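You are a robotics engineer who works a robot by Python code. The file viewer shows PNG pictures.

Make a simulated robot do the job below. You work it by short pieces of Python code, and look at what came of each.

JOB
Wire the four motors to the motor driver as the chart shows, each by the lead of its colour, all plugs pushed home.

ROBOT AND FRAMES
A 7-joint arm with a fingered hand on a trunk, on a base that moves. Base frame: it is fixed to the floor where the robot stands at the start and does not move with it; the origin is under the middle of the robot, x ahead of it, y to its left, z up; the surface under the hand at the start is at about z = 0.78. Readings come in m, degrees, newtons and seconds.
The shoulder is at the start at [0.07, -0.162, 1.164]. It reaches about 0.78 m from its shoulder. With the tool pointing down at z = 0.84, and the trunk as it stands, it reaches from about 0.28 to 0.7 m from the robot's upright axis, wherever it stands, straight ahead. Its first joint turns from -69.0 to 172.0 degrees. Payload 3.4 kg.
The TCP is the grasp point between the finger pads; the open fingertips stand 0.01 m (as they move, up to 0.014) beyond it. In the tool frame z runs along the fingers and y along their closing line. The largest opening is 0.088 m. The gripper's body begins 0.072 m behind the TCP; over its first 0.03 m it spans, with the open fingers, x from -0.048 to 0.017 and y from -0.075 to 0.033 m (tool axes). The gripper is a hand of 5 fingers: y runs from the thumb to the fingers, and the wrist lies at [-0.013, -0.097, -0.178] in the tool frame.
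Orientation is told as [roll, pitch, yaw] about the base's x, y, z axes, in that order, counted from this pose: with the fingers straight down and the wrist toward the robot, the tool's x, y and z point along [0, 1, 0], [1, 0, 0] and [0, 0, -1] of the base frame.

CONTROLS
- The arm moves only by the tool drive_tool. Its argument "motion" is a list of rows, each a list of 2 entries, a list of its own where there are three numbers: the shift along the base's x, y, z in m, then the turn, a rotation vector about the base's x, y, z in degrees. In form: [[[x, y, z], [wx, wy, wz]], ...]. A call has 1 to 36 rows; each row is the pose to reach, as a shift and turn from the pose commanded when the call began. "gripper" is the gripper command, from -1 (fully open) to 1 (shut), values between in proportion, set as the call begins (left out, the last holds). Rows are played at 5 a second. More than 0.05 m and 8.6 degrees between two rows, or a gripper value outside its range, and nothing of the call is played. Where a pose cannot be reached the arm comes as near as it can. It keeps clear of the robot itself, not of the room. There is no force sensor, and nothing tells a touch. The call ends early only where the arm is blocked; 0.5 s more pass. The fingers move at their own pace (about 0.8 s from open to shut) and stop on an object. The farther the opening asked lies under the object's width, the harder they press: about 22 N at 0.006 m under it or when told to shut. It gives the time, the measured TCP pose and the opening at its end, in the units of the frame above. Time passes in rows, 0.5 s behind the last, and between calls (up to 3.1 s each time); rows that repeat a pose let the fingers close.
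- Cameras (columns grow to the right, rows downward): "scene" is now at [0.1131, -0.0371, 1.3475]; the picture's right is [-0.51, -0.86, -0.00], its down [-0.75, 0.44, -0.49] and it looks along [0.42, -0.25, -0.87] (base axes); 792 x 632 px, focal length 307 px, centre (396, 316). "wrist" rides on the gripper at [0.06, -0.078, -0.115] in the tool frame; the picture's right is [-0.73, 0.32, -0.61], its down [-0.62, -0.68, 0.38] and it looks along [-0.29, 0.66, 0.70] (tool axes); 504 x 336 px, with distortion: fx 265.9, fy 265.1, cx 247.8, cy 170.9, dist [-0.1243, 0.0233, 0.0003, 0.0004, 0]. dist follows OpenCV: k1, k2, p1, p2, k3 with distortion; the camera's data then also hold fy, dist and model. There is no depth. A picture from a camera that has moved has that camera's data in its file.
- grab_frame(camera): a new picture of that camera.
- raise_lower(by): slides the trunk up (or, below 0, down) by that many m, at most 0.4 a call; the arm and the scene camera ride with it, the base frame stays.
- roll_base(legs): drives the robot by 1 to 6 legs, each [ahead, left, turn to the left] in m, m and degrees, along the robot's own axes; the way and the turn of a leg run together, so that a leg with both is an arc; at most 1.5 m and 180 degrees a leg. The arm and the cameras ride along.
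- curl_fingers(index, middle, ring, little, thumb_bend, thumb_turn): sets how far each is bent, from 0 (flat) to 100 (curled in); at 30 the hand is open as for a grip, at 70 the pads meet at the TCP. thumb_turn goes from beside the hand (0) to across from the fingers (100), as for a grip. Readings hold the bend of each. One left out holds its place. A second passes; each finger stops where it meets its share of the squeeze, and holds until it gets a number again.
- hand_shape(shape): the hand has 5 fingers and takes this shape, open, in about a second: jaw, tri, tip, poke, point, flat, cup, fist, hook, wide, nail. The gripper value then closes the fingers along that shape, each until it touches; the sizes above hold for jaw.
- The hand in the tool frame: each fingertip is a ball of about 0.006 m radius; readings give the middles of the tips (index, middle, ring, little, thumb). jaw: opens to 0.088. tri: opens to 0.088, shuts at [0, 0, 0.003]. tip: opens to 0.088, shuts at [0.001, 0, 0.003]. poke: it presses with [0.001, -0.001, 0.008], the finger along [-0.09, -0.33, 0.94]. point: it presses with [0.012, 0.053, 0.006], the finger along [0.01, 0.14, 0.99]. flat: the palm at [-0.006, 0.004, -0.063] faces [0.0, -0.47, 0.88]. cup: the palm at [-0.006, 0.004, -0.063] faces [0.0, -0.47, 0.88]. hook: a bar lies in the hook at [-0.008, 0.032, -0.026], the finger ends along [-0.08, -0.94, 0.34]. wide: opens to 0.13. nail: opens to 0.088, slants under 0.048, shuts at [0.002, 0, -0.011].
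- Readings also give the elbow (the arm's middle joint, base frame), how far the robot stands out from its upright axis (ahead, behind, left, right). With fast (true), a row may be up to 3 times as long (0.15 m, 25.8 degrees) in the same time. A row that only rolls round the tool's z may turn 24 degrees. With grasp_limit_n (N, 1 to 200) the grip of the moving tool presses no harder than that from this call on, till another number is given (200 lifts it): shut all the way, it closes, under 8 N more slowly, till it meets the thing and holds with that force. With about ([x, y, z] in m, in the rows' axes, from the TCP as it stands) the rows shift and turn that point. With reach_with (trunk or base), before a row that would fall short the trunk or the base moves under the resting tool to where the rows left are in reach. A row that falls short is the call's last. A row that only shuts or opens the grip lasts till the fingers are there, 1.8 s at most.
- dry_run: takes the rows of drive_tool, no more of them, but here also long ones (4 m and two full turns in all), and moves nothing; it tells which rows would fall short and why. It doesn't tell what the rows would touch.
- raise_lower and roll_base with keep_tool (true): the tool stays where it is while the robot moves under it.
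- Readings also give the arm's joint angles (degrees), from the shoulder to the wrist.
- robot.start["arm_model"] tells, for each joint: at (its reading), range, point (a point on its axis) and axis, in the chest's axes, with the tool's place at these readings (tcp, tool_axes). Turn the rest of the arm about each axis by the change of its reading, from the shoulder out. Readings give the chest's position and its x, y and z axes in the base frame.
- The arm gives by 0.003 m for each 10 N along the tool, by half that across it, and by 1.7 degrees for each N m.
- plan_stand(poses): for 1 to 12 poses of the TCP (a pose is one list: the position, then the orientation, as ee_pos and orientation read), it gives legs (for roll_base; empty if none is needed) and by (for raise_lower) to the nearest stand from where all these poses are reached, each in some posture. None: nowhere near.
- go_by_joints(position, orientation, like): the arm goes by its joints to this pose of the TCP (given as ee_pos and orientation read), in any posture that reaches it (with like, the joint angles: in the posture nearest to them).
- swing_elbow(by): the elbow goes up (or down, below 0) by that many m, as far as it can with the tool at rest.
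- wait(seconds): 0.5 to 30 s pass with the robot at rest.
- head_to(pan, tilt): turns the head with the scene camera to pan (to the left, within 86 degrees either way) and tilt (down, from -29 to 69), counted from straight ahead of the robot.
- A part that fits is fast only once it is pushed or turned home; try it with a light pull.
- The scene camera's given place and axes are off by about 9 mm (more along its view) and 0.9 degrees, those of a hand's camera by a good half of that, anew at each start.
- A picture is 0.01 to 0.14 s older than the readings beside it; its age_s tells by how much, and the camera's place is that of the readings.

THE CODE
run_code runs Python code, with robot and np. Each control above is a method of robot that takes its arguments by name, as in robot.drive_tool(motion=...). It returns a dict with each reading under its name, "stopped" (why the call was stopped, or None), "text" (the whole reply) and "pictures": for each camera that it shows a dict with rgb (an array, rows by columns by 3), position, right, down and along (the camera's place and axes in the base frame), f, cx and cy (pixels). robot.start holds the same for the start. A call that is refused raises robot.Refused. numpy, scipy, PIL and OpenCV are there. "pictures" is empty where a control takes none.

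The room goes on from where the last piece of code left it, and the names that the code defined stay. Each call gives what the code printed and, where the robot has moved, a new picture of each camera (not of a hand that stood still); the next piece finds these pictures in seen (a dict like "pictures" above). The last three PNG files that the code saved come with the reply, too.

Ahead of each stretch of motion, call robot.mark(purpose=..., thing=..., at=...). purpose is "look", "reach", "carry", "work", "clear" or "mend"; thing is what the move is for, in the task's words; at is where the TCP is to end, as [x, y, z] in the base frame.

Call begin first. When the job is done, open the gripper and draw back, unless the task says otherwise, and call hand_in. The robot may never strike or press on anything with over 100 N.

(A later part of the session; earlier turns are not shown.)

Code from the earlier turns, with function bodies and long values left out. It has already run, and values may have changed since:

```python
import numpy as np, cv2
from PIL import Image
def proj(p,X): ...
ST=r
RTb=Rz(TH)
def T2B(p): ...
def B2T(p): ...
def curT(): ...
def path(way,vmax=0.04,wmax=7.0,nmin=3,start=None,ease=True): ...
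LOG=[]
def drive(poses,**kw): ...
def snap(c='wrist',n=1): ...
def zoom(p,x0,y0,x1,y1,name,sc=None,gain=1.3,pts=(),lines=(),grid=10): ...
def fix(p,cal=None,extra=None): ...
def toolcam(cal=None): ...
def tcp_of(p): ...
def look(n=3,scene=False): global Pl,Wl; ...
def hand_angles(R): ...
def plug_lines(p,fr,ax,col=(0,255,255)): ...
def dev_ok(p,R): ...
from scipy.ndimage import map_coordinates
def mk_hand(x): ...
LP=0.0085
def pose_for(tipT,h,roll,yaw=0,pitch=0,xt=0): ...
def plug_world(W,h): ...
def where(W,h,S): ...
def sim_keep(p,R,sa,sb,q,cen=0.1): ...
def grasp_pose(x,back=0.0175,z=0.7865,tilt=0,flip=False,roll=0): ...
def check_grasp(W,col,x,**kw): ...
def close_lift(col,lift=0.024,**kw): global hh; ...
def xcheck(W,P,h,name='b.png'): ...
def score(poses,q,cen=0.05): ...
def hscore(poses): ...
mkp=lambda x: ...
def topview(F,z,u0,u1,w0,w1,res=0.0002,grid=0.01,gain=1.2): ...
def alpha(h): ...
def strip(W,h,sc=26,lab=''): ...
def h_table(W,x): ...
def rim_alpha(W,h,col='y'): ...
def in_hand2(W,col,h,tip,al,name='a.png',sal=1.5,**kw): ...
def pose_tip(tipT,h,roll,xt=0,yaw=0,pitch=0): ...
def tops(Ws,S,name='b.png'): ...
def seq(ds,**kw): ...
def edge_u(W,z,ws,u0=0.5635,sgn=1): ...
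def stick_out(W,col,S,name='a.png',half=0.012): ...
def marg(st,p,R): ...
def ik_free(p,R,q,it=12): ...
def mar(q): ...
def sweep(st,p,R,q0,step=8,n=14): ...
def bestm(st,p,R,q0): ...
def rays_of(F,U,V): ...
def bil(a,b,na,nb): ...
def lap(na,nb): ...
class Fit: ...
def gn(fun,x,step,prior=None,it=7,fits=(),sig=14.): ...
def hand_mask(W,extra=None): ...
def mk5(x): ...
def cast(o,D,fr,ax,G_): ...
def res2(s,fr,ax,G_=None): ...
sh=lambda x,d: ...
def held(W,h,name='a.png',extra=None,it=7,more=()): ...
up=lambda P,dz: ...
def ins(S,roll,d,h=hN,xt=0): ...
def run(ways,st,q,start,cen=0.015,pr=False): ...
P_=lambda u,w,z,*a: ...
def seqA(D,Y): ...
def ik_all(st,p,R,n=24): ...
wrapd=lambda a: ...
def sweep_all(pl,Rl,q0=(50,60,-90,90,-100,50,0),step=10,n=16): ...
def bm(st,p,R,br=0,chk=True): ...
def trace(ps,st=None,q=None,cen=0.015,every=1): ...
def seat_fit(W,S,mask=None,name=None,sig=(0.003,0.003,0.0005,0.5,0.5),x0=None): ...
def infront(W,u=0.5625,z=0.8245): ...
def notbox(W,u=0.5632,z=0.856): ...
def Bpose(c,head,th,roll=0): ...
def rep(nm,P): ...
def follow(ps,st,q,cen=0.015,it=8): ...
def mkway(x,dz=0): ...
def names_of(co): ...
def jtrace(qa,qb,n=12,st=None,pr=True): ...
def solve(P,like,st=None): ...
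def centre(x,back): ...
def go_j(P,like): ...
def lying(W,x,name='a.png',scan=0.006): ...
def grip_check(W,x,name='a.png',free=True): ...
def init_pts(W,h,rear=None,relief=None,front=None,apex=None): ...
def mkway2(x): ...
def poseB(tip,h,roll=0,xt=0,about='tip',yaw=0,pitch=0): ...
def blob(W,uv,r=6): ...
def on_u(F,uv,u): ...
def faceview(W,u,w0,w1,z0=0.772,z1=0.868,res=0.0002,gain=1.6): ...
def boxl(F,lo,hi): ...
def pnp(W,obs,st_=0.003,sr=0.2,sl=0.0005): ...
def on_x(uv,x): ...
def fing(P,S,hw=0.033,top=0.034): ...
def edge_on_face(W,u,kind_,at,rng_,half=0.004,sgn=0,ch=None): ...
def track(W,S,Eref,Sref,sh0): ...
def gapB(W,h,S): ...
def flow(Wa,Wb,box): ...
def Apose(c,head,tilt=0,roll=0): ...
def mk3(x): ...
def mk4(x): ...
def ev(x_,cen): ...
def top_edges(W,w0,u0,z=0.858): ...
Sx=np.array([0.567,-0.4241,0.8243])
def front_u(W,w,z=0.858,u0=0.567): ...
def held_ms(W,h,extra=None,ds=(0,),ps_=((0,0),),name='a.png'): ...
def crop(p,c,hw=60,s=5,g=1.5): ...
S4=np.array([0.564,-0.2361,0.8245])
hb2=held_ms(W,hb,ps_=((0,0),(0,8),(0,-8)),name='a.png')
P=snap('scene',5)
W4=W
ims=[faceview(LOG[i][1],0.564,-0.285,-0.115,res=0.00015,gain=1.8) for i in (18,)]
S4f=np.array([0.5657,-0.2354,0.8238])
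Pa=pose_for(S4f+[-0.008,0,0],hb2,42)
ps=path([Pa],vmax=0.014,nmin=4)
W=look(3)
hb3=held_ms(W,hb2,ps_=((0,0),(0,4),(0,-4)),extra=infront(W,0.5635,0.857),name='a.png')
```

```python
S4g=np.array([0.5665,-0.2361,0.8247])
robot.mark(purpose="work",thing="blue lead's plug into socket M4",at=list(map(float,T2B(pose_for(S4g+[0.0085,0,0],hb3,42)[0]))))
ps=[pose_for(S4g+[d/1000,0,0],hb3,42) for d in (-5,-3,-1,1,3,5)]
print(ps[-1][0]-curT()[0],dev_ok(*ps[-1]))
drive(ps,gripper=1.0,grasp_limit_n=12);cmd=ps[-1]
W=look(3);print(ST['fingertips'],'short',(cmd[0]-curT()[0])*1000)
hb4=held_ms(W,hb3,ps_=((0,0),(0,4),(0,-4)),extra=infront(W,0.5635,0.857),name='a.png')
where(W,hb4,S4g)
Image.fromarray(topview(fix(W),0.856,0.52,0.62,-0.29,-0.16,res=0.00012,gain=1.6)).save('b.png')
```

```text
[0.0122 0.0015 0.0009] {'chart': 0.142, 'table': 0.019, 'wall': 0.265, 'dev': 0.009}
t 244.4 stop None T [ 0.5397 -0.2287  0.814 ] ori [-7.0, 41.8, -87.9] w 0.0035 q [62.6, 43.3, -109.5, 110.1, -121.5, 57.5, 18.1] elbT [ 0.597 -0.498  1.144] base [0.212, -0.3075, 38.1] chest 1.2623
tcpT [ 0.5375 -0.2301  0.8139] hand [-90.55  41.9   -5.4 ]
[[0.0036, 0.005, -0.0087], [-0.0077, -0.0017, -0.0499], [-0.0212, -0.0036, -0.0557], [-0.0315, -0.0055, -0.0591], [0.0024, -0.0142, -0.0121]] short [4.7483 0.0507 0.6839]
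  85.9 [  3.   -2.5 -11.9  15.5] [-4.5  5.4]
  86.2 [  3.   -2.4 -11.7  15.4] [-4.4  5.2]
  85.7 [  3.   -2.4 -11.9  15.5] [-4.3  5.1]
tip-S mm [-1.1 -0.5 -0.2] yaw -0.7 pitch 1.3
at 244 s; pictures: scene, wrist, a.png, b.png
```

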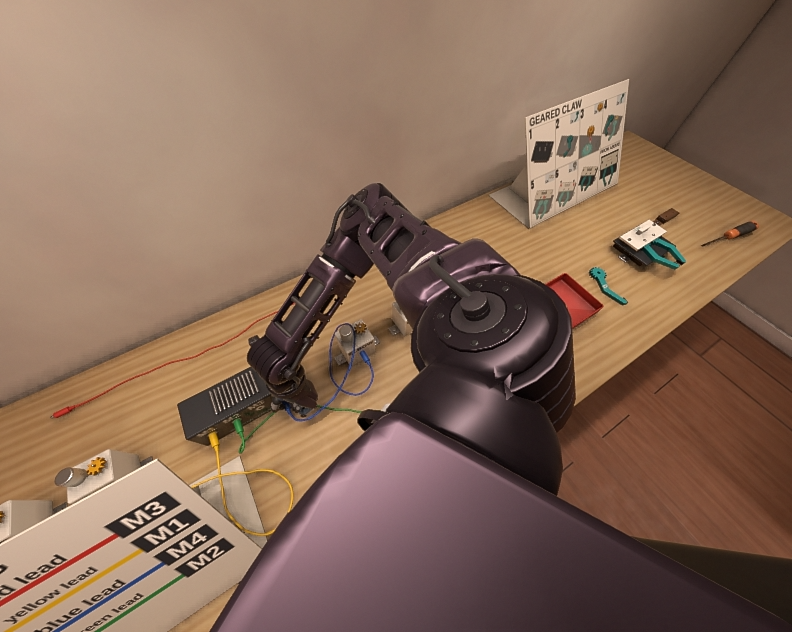

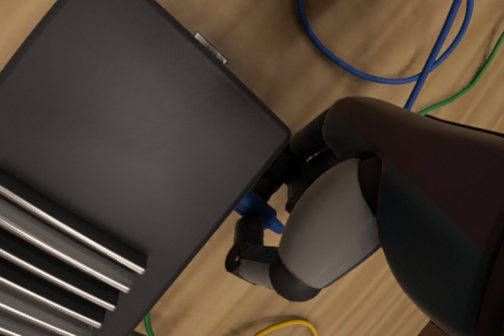

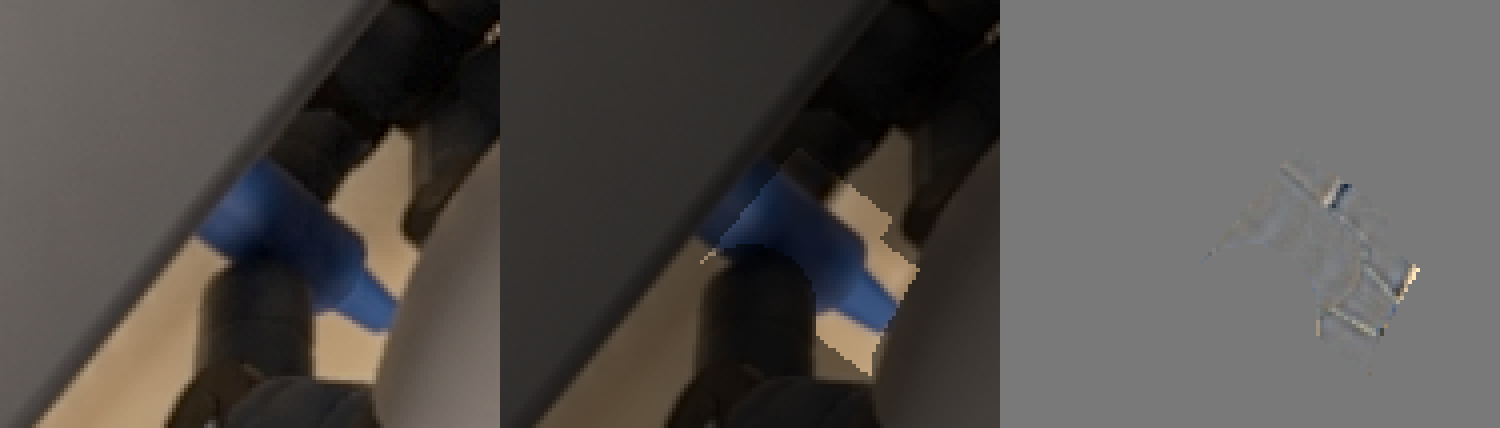

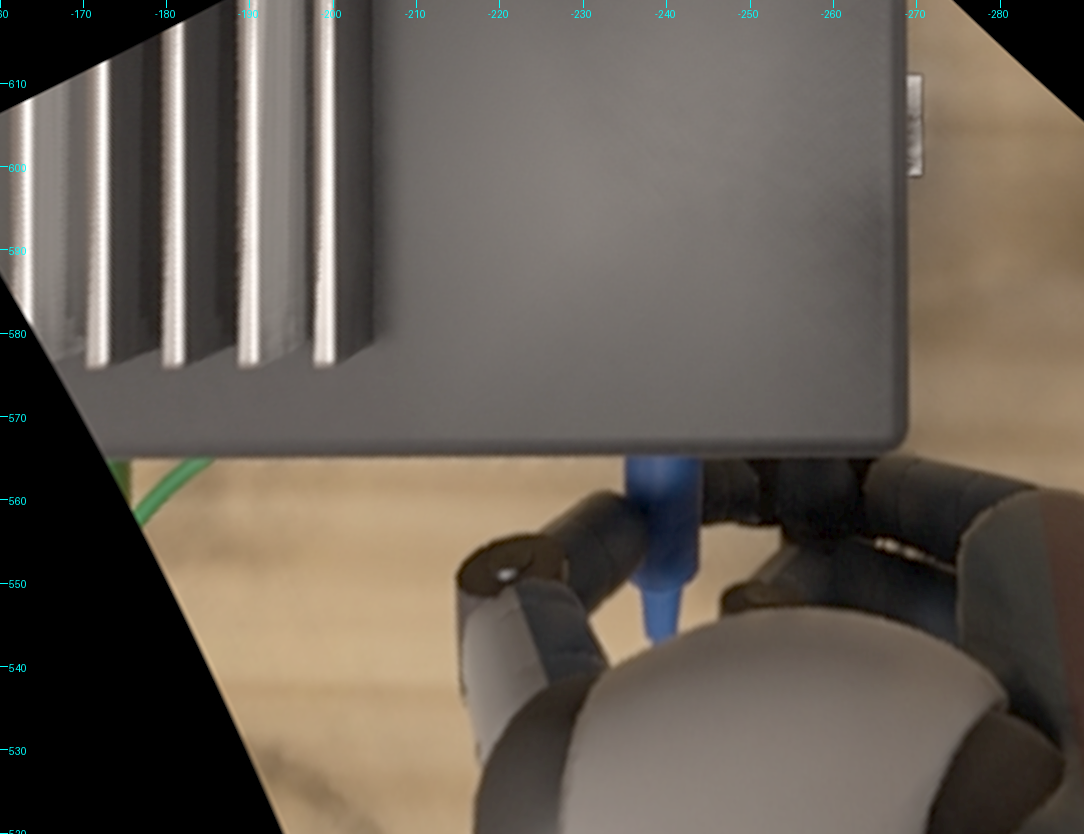

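```python
W5=W
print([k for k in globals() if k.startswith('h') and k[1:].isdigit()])
def fins(W,z=0.866,u=(0.585,0.60),w=(-0.21,-0.15)):
    F=fix(W);t=np.arange(w[0],w[1],0.00005);T,U=np.meshgrid(t,np.linspace(*u,20));uv=proj(F,np.stack([U,T,0*T+z],-1)@RTb.T)
    g=map_coordinates(W['rgb'].astype(float).mean(2),[uv[...,1],uv[...,0]],order=3).mean(0);return t,g
for i in (65,66,67):
    Wi=LOG[i][1]
    hh=held_ms(Wi,[0.002,-0.002,-0.0105,0.0175,0,-3],ps_=((0,0),(0,6),(0,-6)),extra=infront(Wi,0.561,0.857),name=None)
    print(i,B2T(Wi['st']['ee_pos']),tcp_of(Wi)[0]@RTb);where(Wi,hh,np.array([0.564,-0.1404,0.8245]))
Image.fromarray(np.vstack([topview(fix(LOG[i][1]),0.856,0.53,0.61,-0.21,-0.05,res=0.00012,gain=1.6) for i in (65,67)])).save('a.png')
```

```text
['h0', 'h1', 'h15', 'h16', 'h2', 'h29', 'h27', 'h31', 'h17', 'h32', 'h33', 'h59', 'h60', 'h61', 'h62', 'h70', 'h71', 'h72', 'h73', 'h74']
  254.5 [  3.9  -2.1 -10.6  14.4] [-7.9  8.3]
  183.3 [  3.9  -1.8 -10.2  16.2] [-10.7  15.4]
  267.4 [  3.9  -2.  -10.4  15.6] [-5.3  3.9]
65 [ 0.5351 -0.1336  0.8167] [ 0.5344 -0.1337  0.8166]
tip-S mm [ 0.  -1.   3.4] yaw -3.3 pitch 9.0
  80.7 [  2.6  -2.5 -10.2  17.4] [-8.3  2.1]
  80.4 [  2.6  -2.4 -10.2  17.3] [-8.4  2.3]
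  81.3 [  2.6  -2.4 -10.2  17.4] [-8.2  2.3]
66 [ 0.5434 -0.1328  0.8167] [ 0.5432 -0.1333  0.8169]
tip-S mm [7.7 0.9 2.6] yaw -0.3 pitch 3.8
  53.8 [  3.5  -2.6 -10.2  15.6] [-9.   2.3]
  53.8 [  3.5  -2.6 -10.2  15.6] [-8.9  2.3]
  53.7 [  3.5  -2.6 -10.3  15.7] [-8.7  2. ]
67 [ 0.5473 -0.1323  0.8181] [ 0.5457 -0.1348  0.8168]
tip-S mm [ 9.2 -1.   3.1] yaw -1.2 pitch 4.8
at 244 s; pictures: a.png
```

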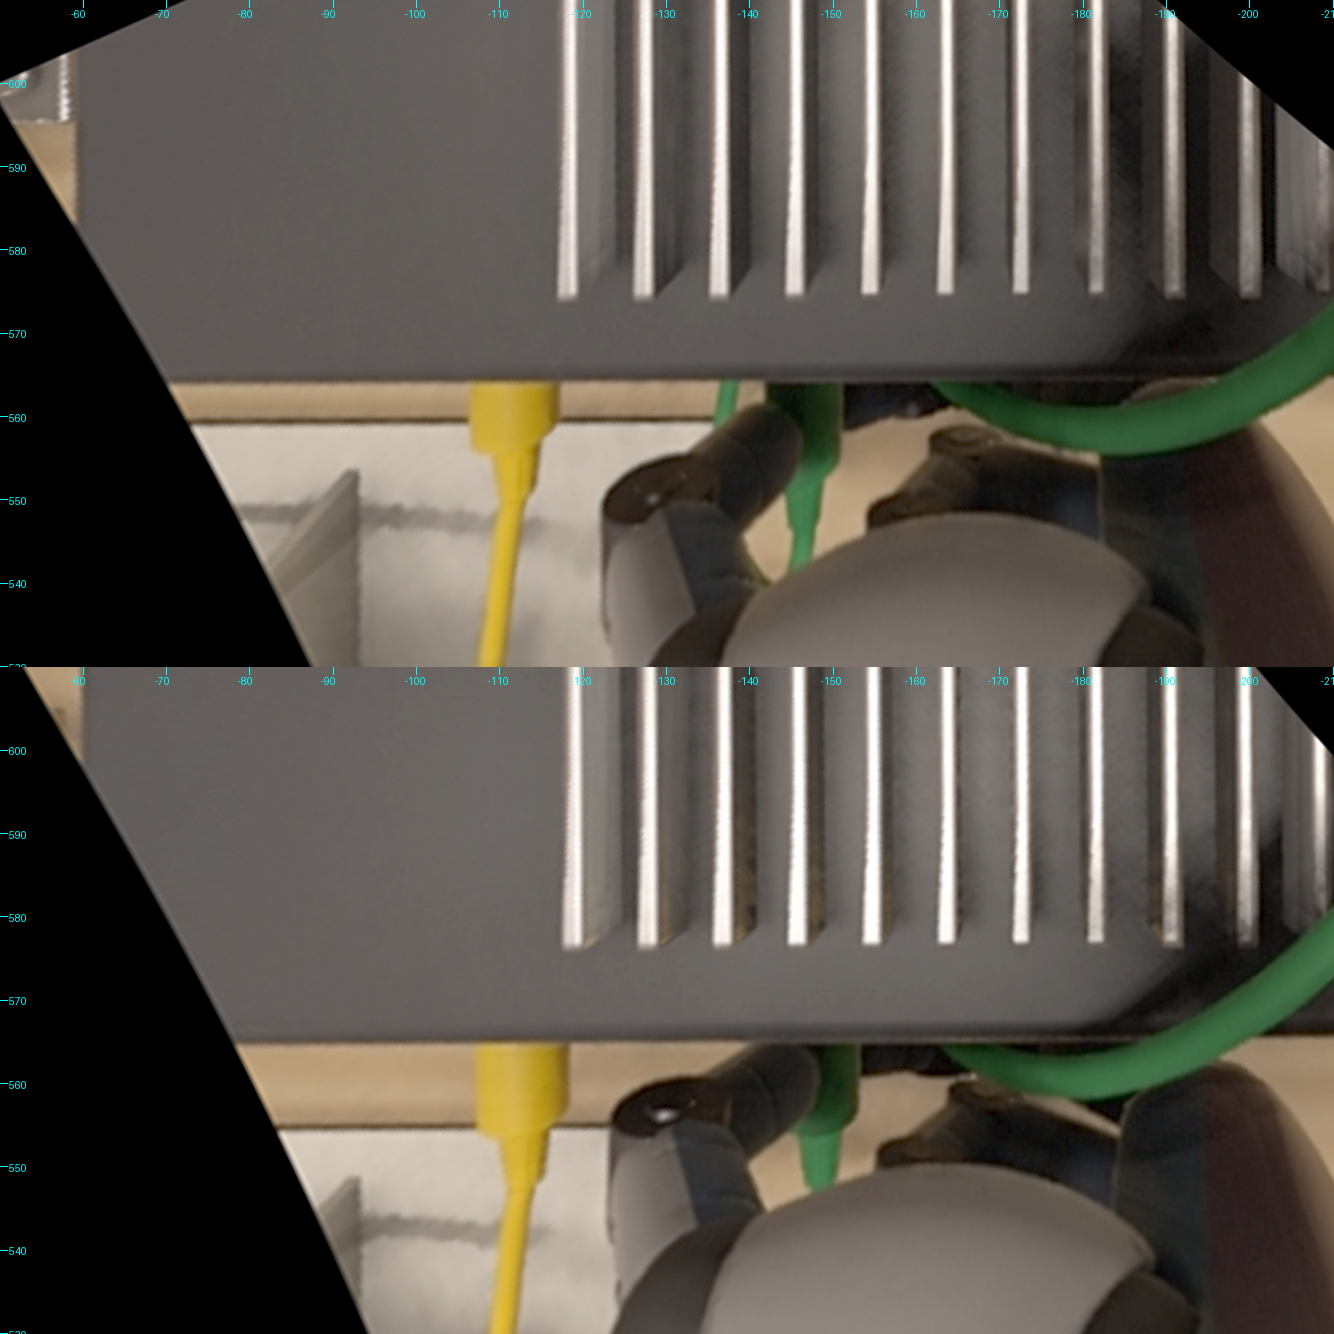

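```python
from scipy.signal import find_peaks
def finframe(W,z=0.866,w=(-0.209,-0.118),pitch=0.008,u=(0.586,0.596),pr=True):
    F=fix(W);t=np.arange(w[0],w[1],0.00005);T,U=np.meshgrid(t,np.linspace(*u,20));uv=proj(F,np.stack([U,T,0*T+z],-1)@RTb.T)
    ok=((uv[...,0]>2)&(uv[...,0]<501)&(uv[...,1]>2)&(uv[...,1]<333)).all(0)
    g=map_coordinates(W['rgb'].astype(float).mean(2),[uv[...,1],uv[...,0]],order=3).mean(0)*ok
    pk,_=find_peaks(g,height=110,distance=110);cs=[]
    for k in pk:
        if k<35 or k>len(t)-35 or not ok[k-35:k+35].all():continue
        s=slice(k-35,k+35);gg=np.clip((g[s]-80)/(0.6*(g[k]-80)),0,1);cs.append((gg*t[s]).sum()/gg.sum())
    cs=np.array(cs);idx=np.round((cs+0.164)/pitch);b,a=np.polyfit(idx,cs,1);c=B2T(F['position']);s=b/pitch
    zt=c[2]-(c[2]-z)/s;wc=c[1]+(a-c[1])/s
    if pr:print('n',len(cs),'fin top z %.4f centre w %.4f'%(zt,wc),'res',((cs-a-b*idx)*1000).round(2),'cam',c.round(4))
    return zt,wc
for i in (61,65,66,67):finframe(LOG[i][1])
finframe(LOG[-2][1]);finframe(W5)
```

```text
n 9 fin top z 0.8641 centre w -0.1643 res [ 0.01 -0.   -0.01 -0.01 -0.01 -0.    0.01  0.01 -0.01] cam [ 0.5924 -0.168   0.9404]
n 9 fin top z 0.8652 centre w -0.1635 res [ 0.02 -0.01 -0.   -0.01 -0.    0.    0.01  0.01 -0.  ] cam [ 0.6108 -0.1631  0.9349]
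n 10 fin top z 0.8646 centre w -0.1629 res [ 0.01  0.02 -0.01 -0.   -0.02 -0.01 -0.01 -0.    0.02  0.01] cam [ 0.6056 -0.1669  0.9421]
n 11 fin top z 0.8652 centre w -0.1643 res [ 0.02 -0.   -0.01 -0.01 -0.01 -0.02 -0.    0.01  0.02  0.04 -0.03] cam [ 0.6052 -0.1697  0.9431]
n 4 fin top z 0.8661 centre w -0.1642 res [ 0.04 -0.06  0.    0.02] cam [ 0.5962 -0.2504  0.94  ]
n 4 fin top z 0.8656 centre w -0.1647 res [ 0.04 -0.07  0.02  0.01] cam [ 0.6056 -0.2478  0.9394]
at 244 s; pictures: none, as the robot has not moved
```

```python
robot.mark(purpose="mend",thing="blue lead's plug into socket M4",at=list(map(float,T2B([0.546,-0.230,0.816]))))
p0,R0=curT()
seq([(-3,0,0),(-5.5,-0.2,1.0,0,-1,0),(-5.5,-0.3,2.3,0,-2,0),(-3.5,-0.3,2.3,0,-2,0),(-1.5,-0.3,2.3,0,-2,0),(0.3,-0.3,2.3,0,-2,0),(1.8,-0.3,2.3,0,-2,0)],gripper=1.0,grasp_limit_n=14)
W=look(3);print(ST['fingertips'],'moved',(curT()[0]-p0)*1000)
def face_u(W,w,z=0.856,u0=0.565,rg=0.004):
    F=fix(W);im=W['rgb'].astype(float);C=(im[...,0]-im[...,2]);t=np.arange(-rg,rg,0.0001)+u0;T,S_=np.meshgrid(t,np.linspace(w[0],w[1],20));uv=proj(F,np.stack([T,S_,0*T+z],-1)@RTb.T)
    d=np.abs(np.gradient(map_coordinates(C,[uv[...,1],uv[...,0]],order=3).mean(0)));i=d.argmax();w=np.clip(d-0.5*d[i],0,None)*(np.abs(t-t[i])<0.0015);return (w*t).sum()/w.sum()
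def drv_state(W,h,k=-3,wf=(-0.215,-0.195)):
    zt,wc=finframe(W);fu_=face_u(W,wf,z=zt-0.009)
    h=held_ms(W,h,ps_=((0,0),(0,4),(0,-4)),extra=infront(W,fu_-0.0012,zt-0.009),name='a.png')
    where(W,h,np.array([fu_,wc+0.024*k,zt-0.040]));return h
hb5=drv_state(W,hb4)
_=drv_state(W5,hb4)
```

```text
t 246.1 stop None T [ 0.5401 -0.2283  0.8161] ori [-4.7, 42.0, -86.1] w 0.0034 q [63.1, 43.1, -110.8, 110.8, -124.2, 57.5, 20.3] elbT [ 0.599 -0.496  1.145] base [0.212, -0.3075, 38.1] chest 1.2647
tcpT [ 0.5389 -0.2298  0.816 ] hand [-90.1   42.14  -3.55]
[[0.003, 0.0064, -0.009], [-0.0077, -0.0017, -0.0499], [-0.0212, -0.0036, -0.0557], [-0.0315, -0.0055, -0.0591], [0.0017, -0.0126, -0.0128]] moved [1.3693 0.3499 2.095 ]
n 5 fin top z 0.8656 centre w -0.1642 res [ 0.01 -0.08  0.04  0.09 -0.07] cam [ 0.603  -0.2474  0.9435]
  97.5 [  2.4  -1.4 -10.8  15.9] [-0.6  0.4]
  103.8 [  2.3  -1.3 -10.7  15.8] [-1.7  2.1]
  97.0 [  2.3  -1.4 -10.9  16. ] [-0.2 -0.2]
tip-S mm [ 0.8  0.2 -2.3] yaw 0.2 pitch -3.6
n 4 fin top z 0.8656 centre w -0.1647 res [ 0.04 -0.07  0.02  0.01] cam [ 0.6056 -0.2478  0.9394]
  92.8 [  3.   -2.5 -11.9  15.5] [-4.6  5.3]
  94.7 [  3.   -2.3 -11.6  15.3] [-4.6  5.2]
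  93.7 [  3.   -2.3 -11.7  15.4] [-4.3  4.8]
tip-S mm [ 0.1  0.2 -0.8] yaw -0.6 pitch 1.6
at 246 s; pictures: scene, wrist, a.png
```

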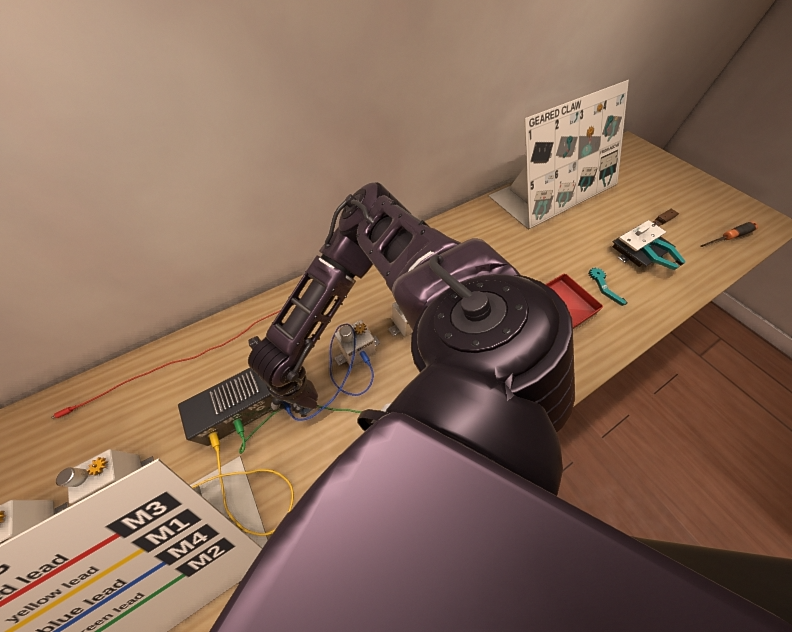

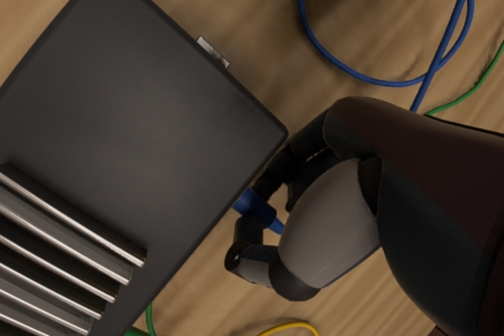

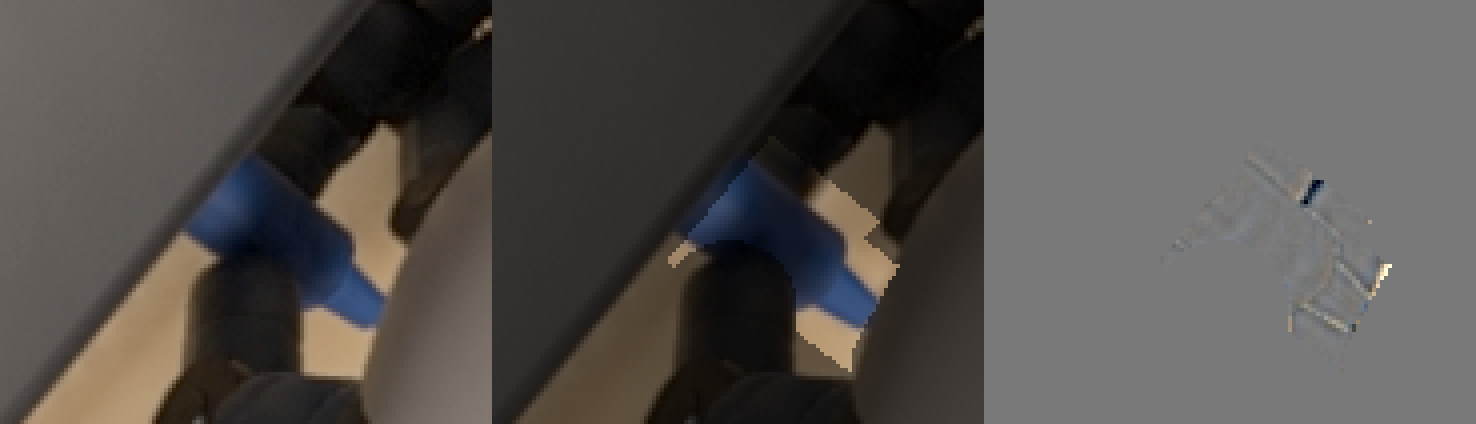

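```python
W6=W
for i in (59,61,62,65,66,67):
    Wi=LOG[i][1]
    try:
        zt,wc=finframe(Wi,pr=False);fu_=face_u(Wi,(-0.10,-0.085),z=zt-0.009)
        x=seat_fit(Wi,[0.5645,-0.092,0.8245],mask=infront(Wi,fu_-0.0015,zt-0.009),sig=(0.003,0.003,0.00005,0.3,0.3))
        c=B2T(fix(Wi)['position']);k=(wc+0.072-c[1])/(x[1]-c[1]);z=c[2]+(x[2]-c[2])*k;u=c[0]+(x[0]-c[0])*k
        print(i,'fin top %.4f  hole z %.4f  diff %.1f'%(zt,z,(z-zt)*1000),'front-face %.1f'%((u-fu_)*1000))
    except Exception as e:print(i,e)
Image.fromarray(np.vstack([np.hstack([crop(LOG[i][1],(240,200),60,4) for i in (59,61,62,65)]),np.hstack([crop(LOG[i][1],(240,200),60,4) for i in (66,67)]+[crop(W5,(240,200),60,4),crop(W6,(240,200),60,4)])])).save('a.png')
```

```text
front-S mm [-0.6  0.2 -0. ] yaw -0.4 pitch -0.0 sd [0.1 0.1 0. ] rms 2.10
59 fin top 0.8652  hole z 0.8245  diff -40.7 front-face -0.5
front-S mm [-0.1 -1.2 -0. ] yaw -0.5 pitch -0.1 sd [0.1 0.1 0. ] rms 2.27
61 fin top 0.8641  hole z 0.8232  diff -40.9 front-face -0.5
front-S mm [-0.1 -1.1 -0. ] yaw -0.5 pitch -0.0 sd [0.1 0.1 0. ] rms 2.29
62 fin top 0.8642  hole z 0.8232  diff -40.9 front-face -0.5
front-S mm [-1.1  0.3 -0. ] yaw -0.5 pitch 0.0 sd [0.1 0.1 0. ] rms 2.67
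65 fin top 0.8652  hole z 0.8241  diff -41.1 front-face -0.9
front-S mm [ 0.1  0.4 -0. ] yaw -0.5 pitch 0.0 sd [0.1 0.1 0. ] rms 2.50
66 fin top 0.8646  hole z 0.8234  diff -41.2 front-face -0.7
front-S mm [-0.4 -0.4 -0. ] yaw -0.1 pitch 0.1 sd [0.1 0.1 0. ] rms 2.28
67 fin top 0.8652  hole z 0.8243  diff -41.0 front-face -0.9
at 246 s; pictures: a.png
```

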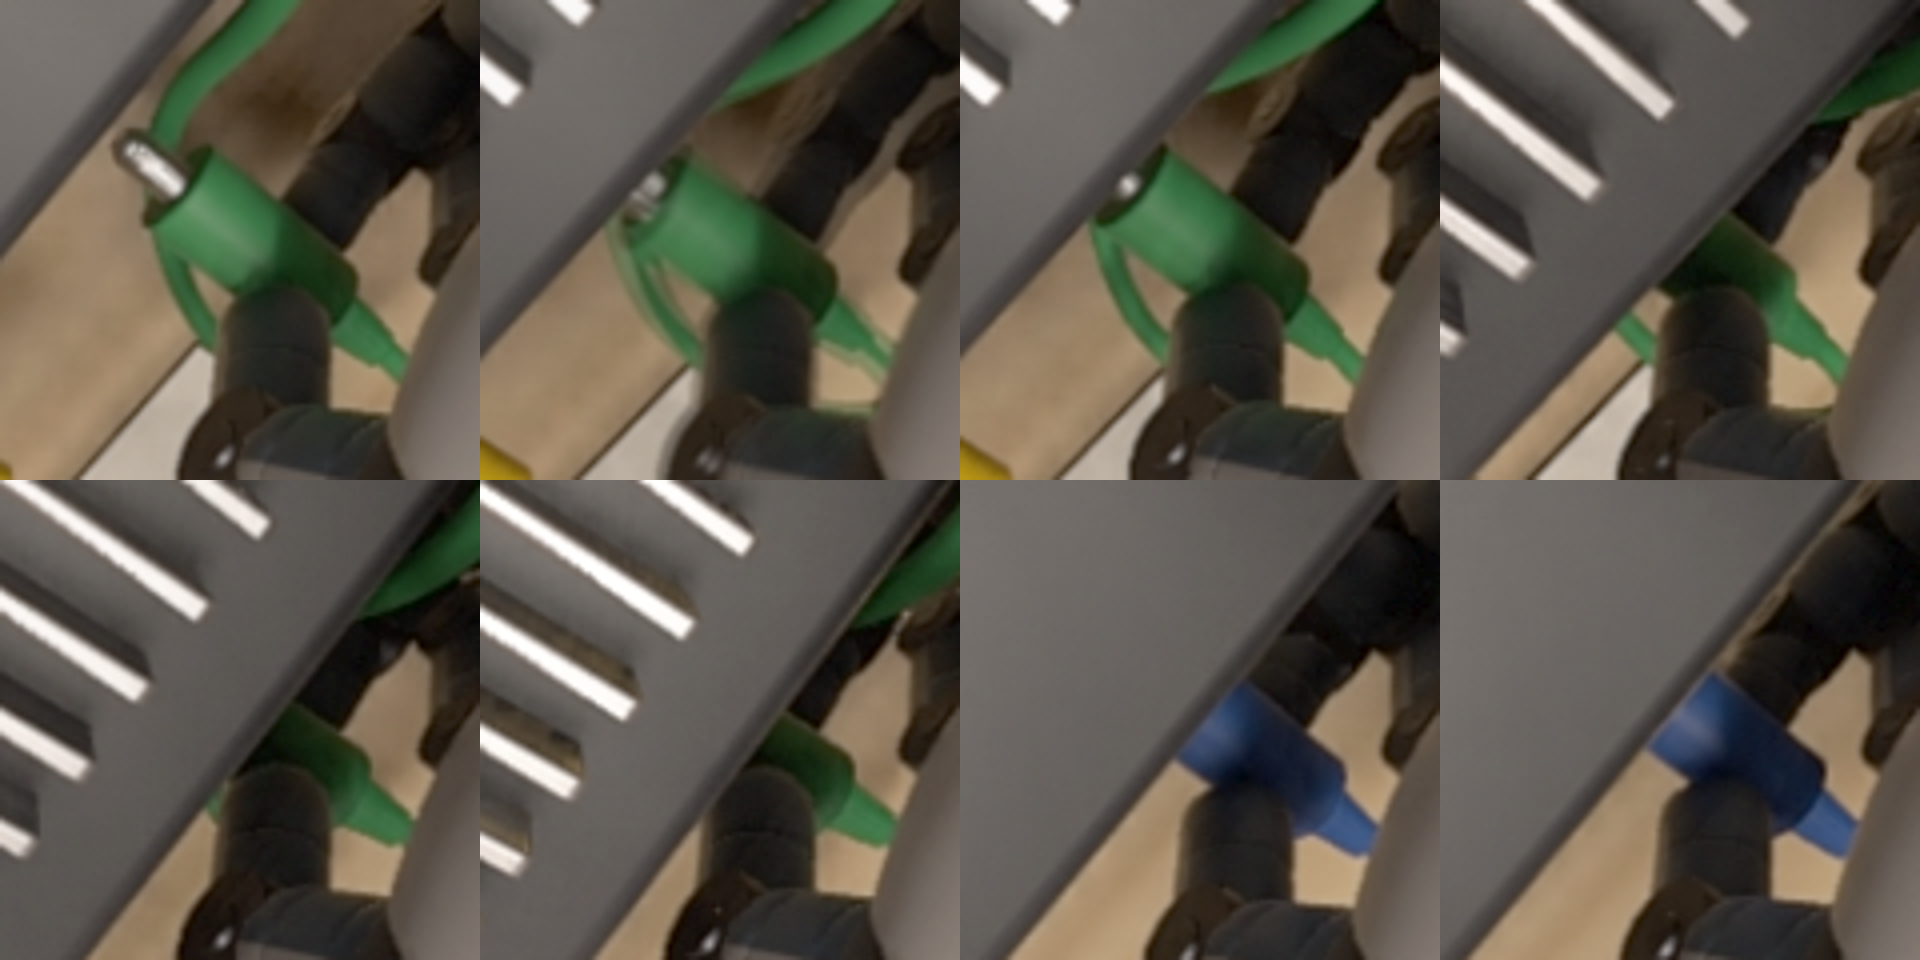

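```python
P=snap('scene',8);F=fix(P);print(B2T(F['position']))
c=proj(F,T2B([0.545,-0.236,0.8245]));print(c)
fr,ax=plug_world(W6,hb5)
zoom(P,c[0]-36,c[1]-24,c[0]+24,c[1]+24,'b.png',lines=plug_lines(F,fr,ax))
Image.fromarray(crop(P,(int(c[0])-6,int(c[1])),32,16,1.7)).save('a.png')
```

```text
[ 0.2791 -0.3369  1.4593]
[285.8613 403.8635]
at 246 s; pictures: b.png, a.png
```

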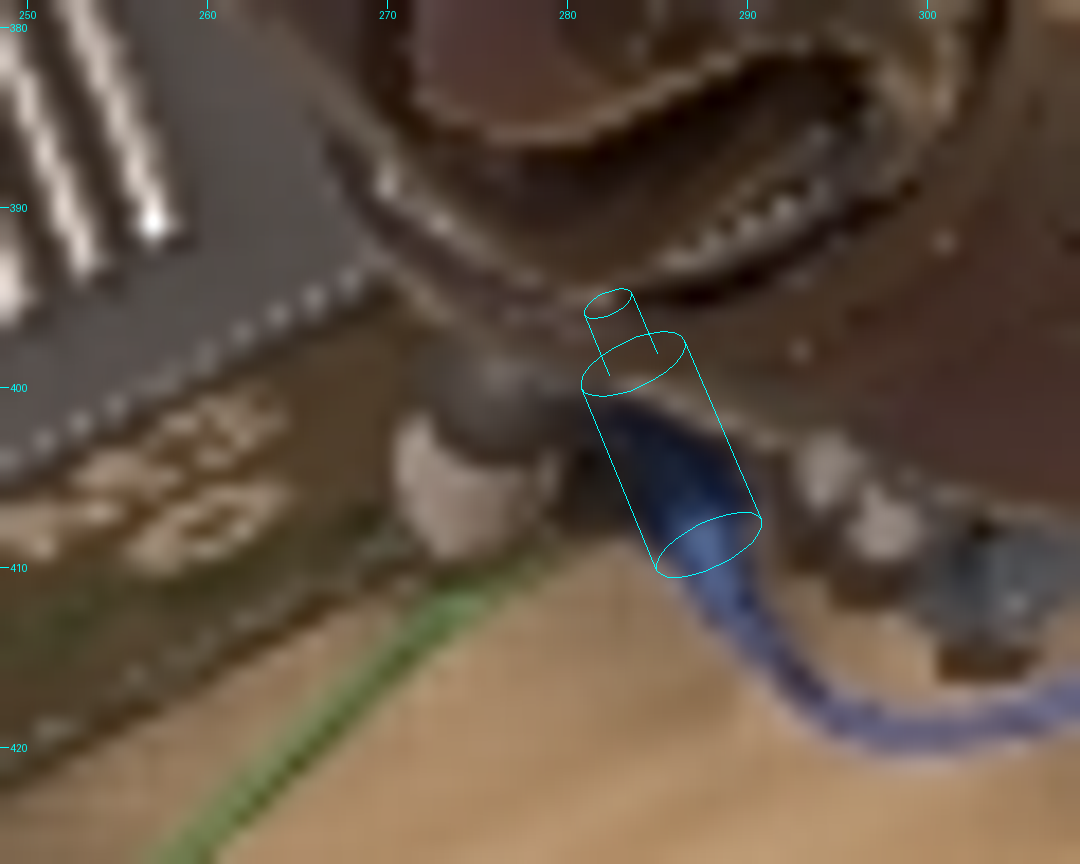

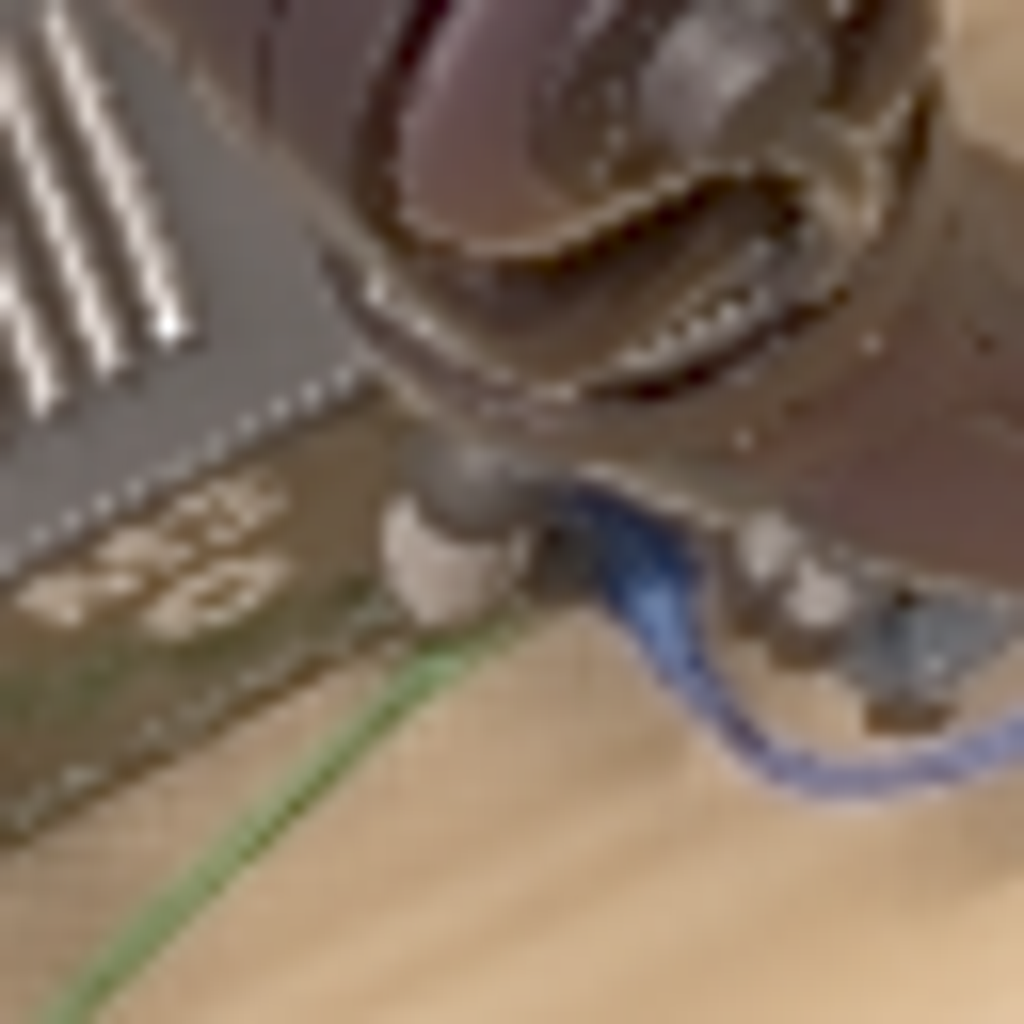

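```python
def held_free(W,h,extra=None,s=0.004,name=None):
    ft=np.array(W['st']['fingertips']);mid=(ft[0]+ft[4])/2;tc=toolcam();h=np.array(h,float)
    f_=Fit(tc,W['rgb'],*mk_hand(h),mask=hand_mask(W,extra),cell=4,pad=5)
    pr=lambda x:np.r_[(x[0]-mid[0])/0.0002,(x[1]-mid[1])/s,(x[2]-mid[2])/s]
    x,sd,rms=gn(lambda x:f_.res(*mk_hand(x)),h,[2e-4,2e-4,2e-4,2e-4,0.7,0.7],prior=pr,it=12,fits=[f_])
    print('  free',(x[:4]*1000).round(1),x[4:].round(1),'sd',(sd[:4]*1000).round(1),sd[4:].round(1),'mid',(mid*1000).round(1),'rms %.2f'%rms)
    if name:Image.fromarray(f_.pic(4)).save(name)
    return x
iW4=[i for i,(c,p) in enumerate(LOG) if p is W4][0];i5=[i for i,(c,p) in enumerate(LOG) if p is W5][0]
print(iW4,i5)
for i,h_,S_,ex in ((90,[.002,-.001,-.0105,.0185,0,-4],Sx,None),(92,[.002,-.001,-.0105,.0185,0,-4],Sx,None),(93,[.002,-.001,-.0105,.0185,0,-4],Sx,0.566),(59,[.0025,-.002,-.0105,.018,-5,3],[0.5645,-0.140,0.8242],None),(62,[.0025,-.002,-.0105,.018,-5,3],[0.5645,-0.1403,0.8232],0.563),(iW4,hb2,S4f,None),(i5-1,hb3,[0.5665,-0.2362,0.8251],0.565)):
    Wi=LOG[i][1];print(i);e=infront(Wi,ex,0.857) if ex else None
    hh=held_ms(Wi,h_,extra=e,name=None);where(Wi,hh,np.array(S_));hh=held_free(Wi,hh,extra=e);where(Wi,hh,np.array(S_))
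```

```text
108 112
90
  745.2 [  2.1  -1.4 -10.2  18. ] [ 1.5 -6.2]
tip-S mm [-43.1  -2.5   6.9] yaw -8.5 pitch -0.9
  free [ 2.1 -0.1 -6.4 17.2] [-2.1 -5.8] sd [0.2 0.2 0.3 0.2] [0.3 0.4] mid [  2.2  -2.8 -11.1] rms 2.10
tip-S mm [-43.2  -0.    4.3] yaw -6.0 pitch 1.7
92
  588.0 [ 2.7 -1.5 -9.8 18. ] [ 1.4 -4.4]
tip-S mm [-11.   -3.   -3.1] yaw -5.0 pitch -4.0
  free [ 2.7 -2.  -8.8 18.5] [-3.  -3.6] sd [0.2 0.2 0.3 0.2] [0.2 0.3] mid [  2.7  -2.8 -11.4] rms 1.82
tip-S mm [-10.3  -0.6  -2.2] yaw -2.0 pitch -0.7
93
  221.5 [  1.8  -2.  -10.2  19.2] [-4.8  1.6]
tip-S mm [ 1.8 -1.2  1.7] yaw -1.9 pitch 5.1
  free [ 1.7 -2.1 -9.2 18.5] [-7.1  0.6] sd [0.2 0.4 0.5 0.4] [0.5 0.7] mid [  1.7  -2.1 -10.6] rms 1.58
tip-S mm [1.1 0.8 1.2] yaw 0.6 pitch 5.7
59
  510.0 [ 3.2 -1.2 -9.2 17.1] [0.3 0.3]
tip-S mm [-11.1  -1.7  -2.6] yaw -2.2 pitch -2.0
  free [ 3.2  0.4 -7.1 17.1] [ 0.8 -0.1] sd [0.2 0.3 0.3 0.3] [0.4 0.5] mid [  3.2  -2.4 -11. ] rms 2.35
tip-S mm [-11.1  -1.1  -5.5] yaw -2.1 pitch -2.6
62
  285.4 [  4.1  -1.8 -10.1  15.4] [-4.2  4. ]
tip-S mm [-5.5  0.9  1.1] yaw 0.2 pitch 3.3
  free [  4.1  -1.9 -10.1  15.3] [-4.1  4.3] sd [0.2 0.6 0.8 0.5] [0.6 0.8] mid [  4.2  -2.  -10.8] rms 2.43
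tip-S mm [-5.6  0.7  1.2] yaw -0.2 pitch 3.5
108
  192.3 [  2.8  -3.  -12.5  17.5] [-4.7  2.6]
tip-S mm [-43.    1.5  -0.4] yaw 2.6 pitch -5.1
  free [  2.6  -3.1 -12.6  17.8] [-4.8  2.9] sd [0.2 0.2 0.2 0.2] [0.2 0.3] mid [  2.8  -4.  -10.2] rms 1.66
tip-S mm [-42.8   1.4  -0.1] yaw 2.5 pitch -4.7
111
  134.7 [  2.7  -2.5 -11.8  17.1] [-3.9  3.8]
tip-S mm [-7.5 -2.2 -1. ] yaw -1.6 pitch 0.7
  free [  2.8  -3.1 -12.6  17.5] [-4.3  4.6] sd [0.2 0.2 0.3 0.3] [0.2 0.3] mid [  2.8  -4.  -10.2] rms 1.67
tip-S mm [-6.9 -2.4  0.4] yaw -1.9 pitch 1.6
at 246 s; pictures: none, as the robot has not moved
```

```python
def depth_fit(W,S,fu_,zs,name=None):
    best=None;F=fix(W);hm=hand_mask(W);m=infront(W,fu_-0.0012,zs)
    for d in (-0.009,-0.006,-0.003,0):
        x0=np.r_[fu_+d,S[1],S[2],0,0];f_=Fit(F,W['rgb'],*mk5(np.r_[fu_-0.005,S[1],S[2],0,0]),mask=lambda U,V:hm(U,V)&m(U,V),cell=4,pad=8)
        x,sd,rms=gn(lambda x:f_.res(*mk5(x)),x0,[3e-4,3e-4,3e-4,1,1],prior=lambda x:np.array([(x[2]-S[2])/0.0002,x[4]/1.0]),it=9,fits=[f_])
        c=np.log1p((f_.r**2).sum(1)/108).sum()
        if best is None or c<best[0]:best=(c,x,rms,f_.pic(4))
    c,x,rms,pic=best;tip=x[:3]+LP*mk5(x)[1]@RTb
    print('  front-face %.1f  tip w-S %.1f z %.1f yaw %.1f pitch %.1f rms %.2f'%((x[0]-fu_)*1000,(tip[1]-S[1])*1000,(x[2]-S[2])*1000,x[3],x[4],rms))
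    if name:Image.fromarray(pic).save(name)
    return x
for Wi in (W5,W6):
    zt,wc=finframe(Wi,pr=False);fu_=face_u(Wi,(-0.215,-0.195),z=zt-0.009);depth_fit(Wi,[fu_,wc-0.072,zt-0.041],fu_,zt-0.009,name='a.png')
for i in (66,67):
    Wi=LOG[i][1];zt,wc=finframe(Wi,pr=False);fu_=face_u(Wi,(-0.10,-0.085),z=zt-0.009);print('M2',i);depth_fit(Wi,[fu_,wc+0.024,zt-0.041],fu_,zt-0.009)
for i in (93,95,97,99,101,102):
    c,Wi=LOG[i]
    if c!='wrist':continue
    fu_=front_u(Wi,(-0.415,-0.398),z=0.856);print('EL',i,Wi['st']['time_s'],round(fu_,4));depth_fit(Wi,[fu_,-0.4243,0.8243],fu_,0.856)
```

```text
front-face -7.9  tip w-S 0.2 z 0.0 yaw -0.6 pitch 0.1 rms 1.79
  front-face -7.5  tip w-S 0.1 z 0.1 yaw -0.1 pitch -1.5 rms 1.78
M2 66
  front-face -2.4  tip w-S -0.1 z 0.0 yaw 0.0 pitch 0.1 rms 2.00
M2 67
  front-face -0.7  tip w-S 0.0 z -0.0 yaw 0.4 pitch 0.6 rms 2.10
EL 93 194.0 0.5667
  front-face -6.5  tip w-S 1.0 z -0.0 yaw 0.9 pitch 2.0 rms 1.70
EL 95 203.5 0.5672
  front-face -5.6  tip w-S 0.7 z 0.0 yaw -0.5 pitch -0.8 rms 1.97
EL 97 205.3 0.5674
  front-face -5.0  tip w-S -0.1 z 0.1 yaw -0.9 pitch -1.1 rms 1.97
EL 99 212.7 0.5632
  front-face -4.4  tip w-S -1.3 z 0.0 yaw -3.2 pitch 0.4 rms 3.07
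EL 101 221.4 0.5678
  front-face -0.3  tip w-S 0.2 z -0.1 yaw 0.7 pitch -0.1 rms 1.65
at 246 s; pictures: a.png
```

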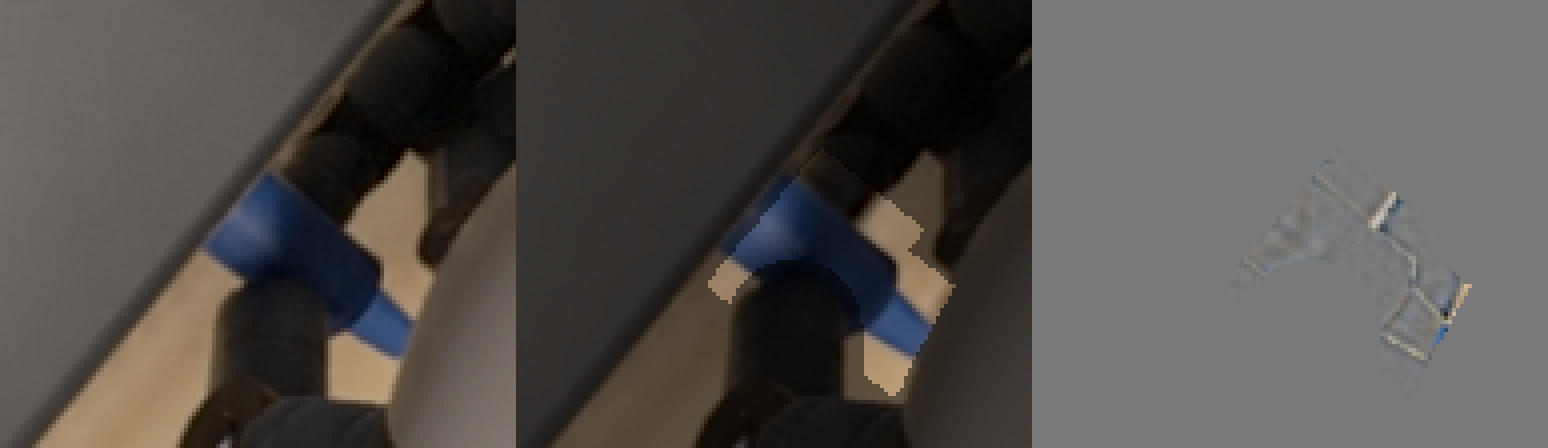

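```python
p0,R0=curT()
seq([(-0.5,0,-0.7),(0,0.8,-1.5),(0.5,0,-2.2),(0.5,-0.8,-1.2),(1,0,0),(1.5,0.6,-0.8),(1.5,0,-1.0)],gripper=1.0,grasp_limit_n=18)
W=look(3);print(ST['fingertips'],'moved',(curT()[0]-p0)*1000)
def drv_depth(W,k=-3,wf=(-0.215,-0.195)):
    zt,wc=finframe(W,pr=False);fu_=face_u(W,wf,z=zt-0.009);return depth_fit(W,[fu_,wc+0.024*k,zt-0.041],fu_,zt-0.009,name='b.png')
x=drv_depth(W);hb6=drv_state(W,hb5)
```

```text
t 247.7 stop None T [ 0.5404 -0.2271  0.8146] ori [-4.5, 42.0, -86.0] w 0.0033 q [63.1, 43.1, -110.7, 110.6, -124.1, 57.4, 20.0] elbT [ 0.599 -0.496  1.145] base [0.2121, -0.3075, 38.1] chest 1.2647
tcpT [ 0.5412 -0.229   0.8149] hand [-90.29  42.16  -3.42]
[[0.003, 0.0064, -0.009], [-0.0077, -0.0017, -0.0499], [-0.0212, -0.0036, -0.0557], [-0.0315, -0.0055, -0.0591], [0.0022, -0.0117, -0.0124]] moved [ 2.3452  0.74   -1.0465]
  front-face -6.4  tip w-S 0.0 z 0.1 yaw 0.8 pitch -1.7 rms 1.92
n 5 fin top z 0.8650 centre w -0.1638 res [ 0.   -0.06  0.04  0.07 -0.06] cam [ 0.605  -0.247   0.9426]
  98.3 [  2.6  -0.6 -11.   15.1] [-3.1  2.4]
  132.9 [  2.5  -0.6 -11.   14.7] [-6.4  8.2]
  78.4 [  2.6  -0.8 -11.3  15.5] [ 0.9 -3.6]
tip-S mm [ 1.5  0.4 -4.1] yaw 1.4 pitch -6.7
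at 248 s; pictures: scene, wrist, b.png, a.png
```

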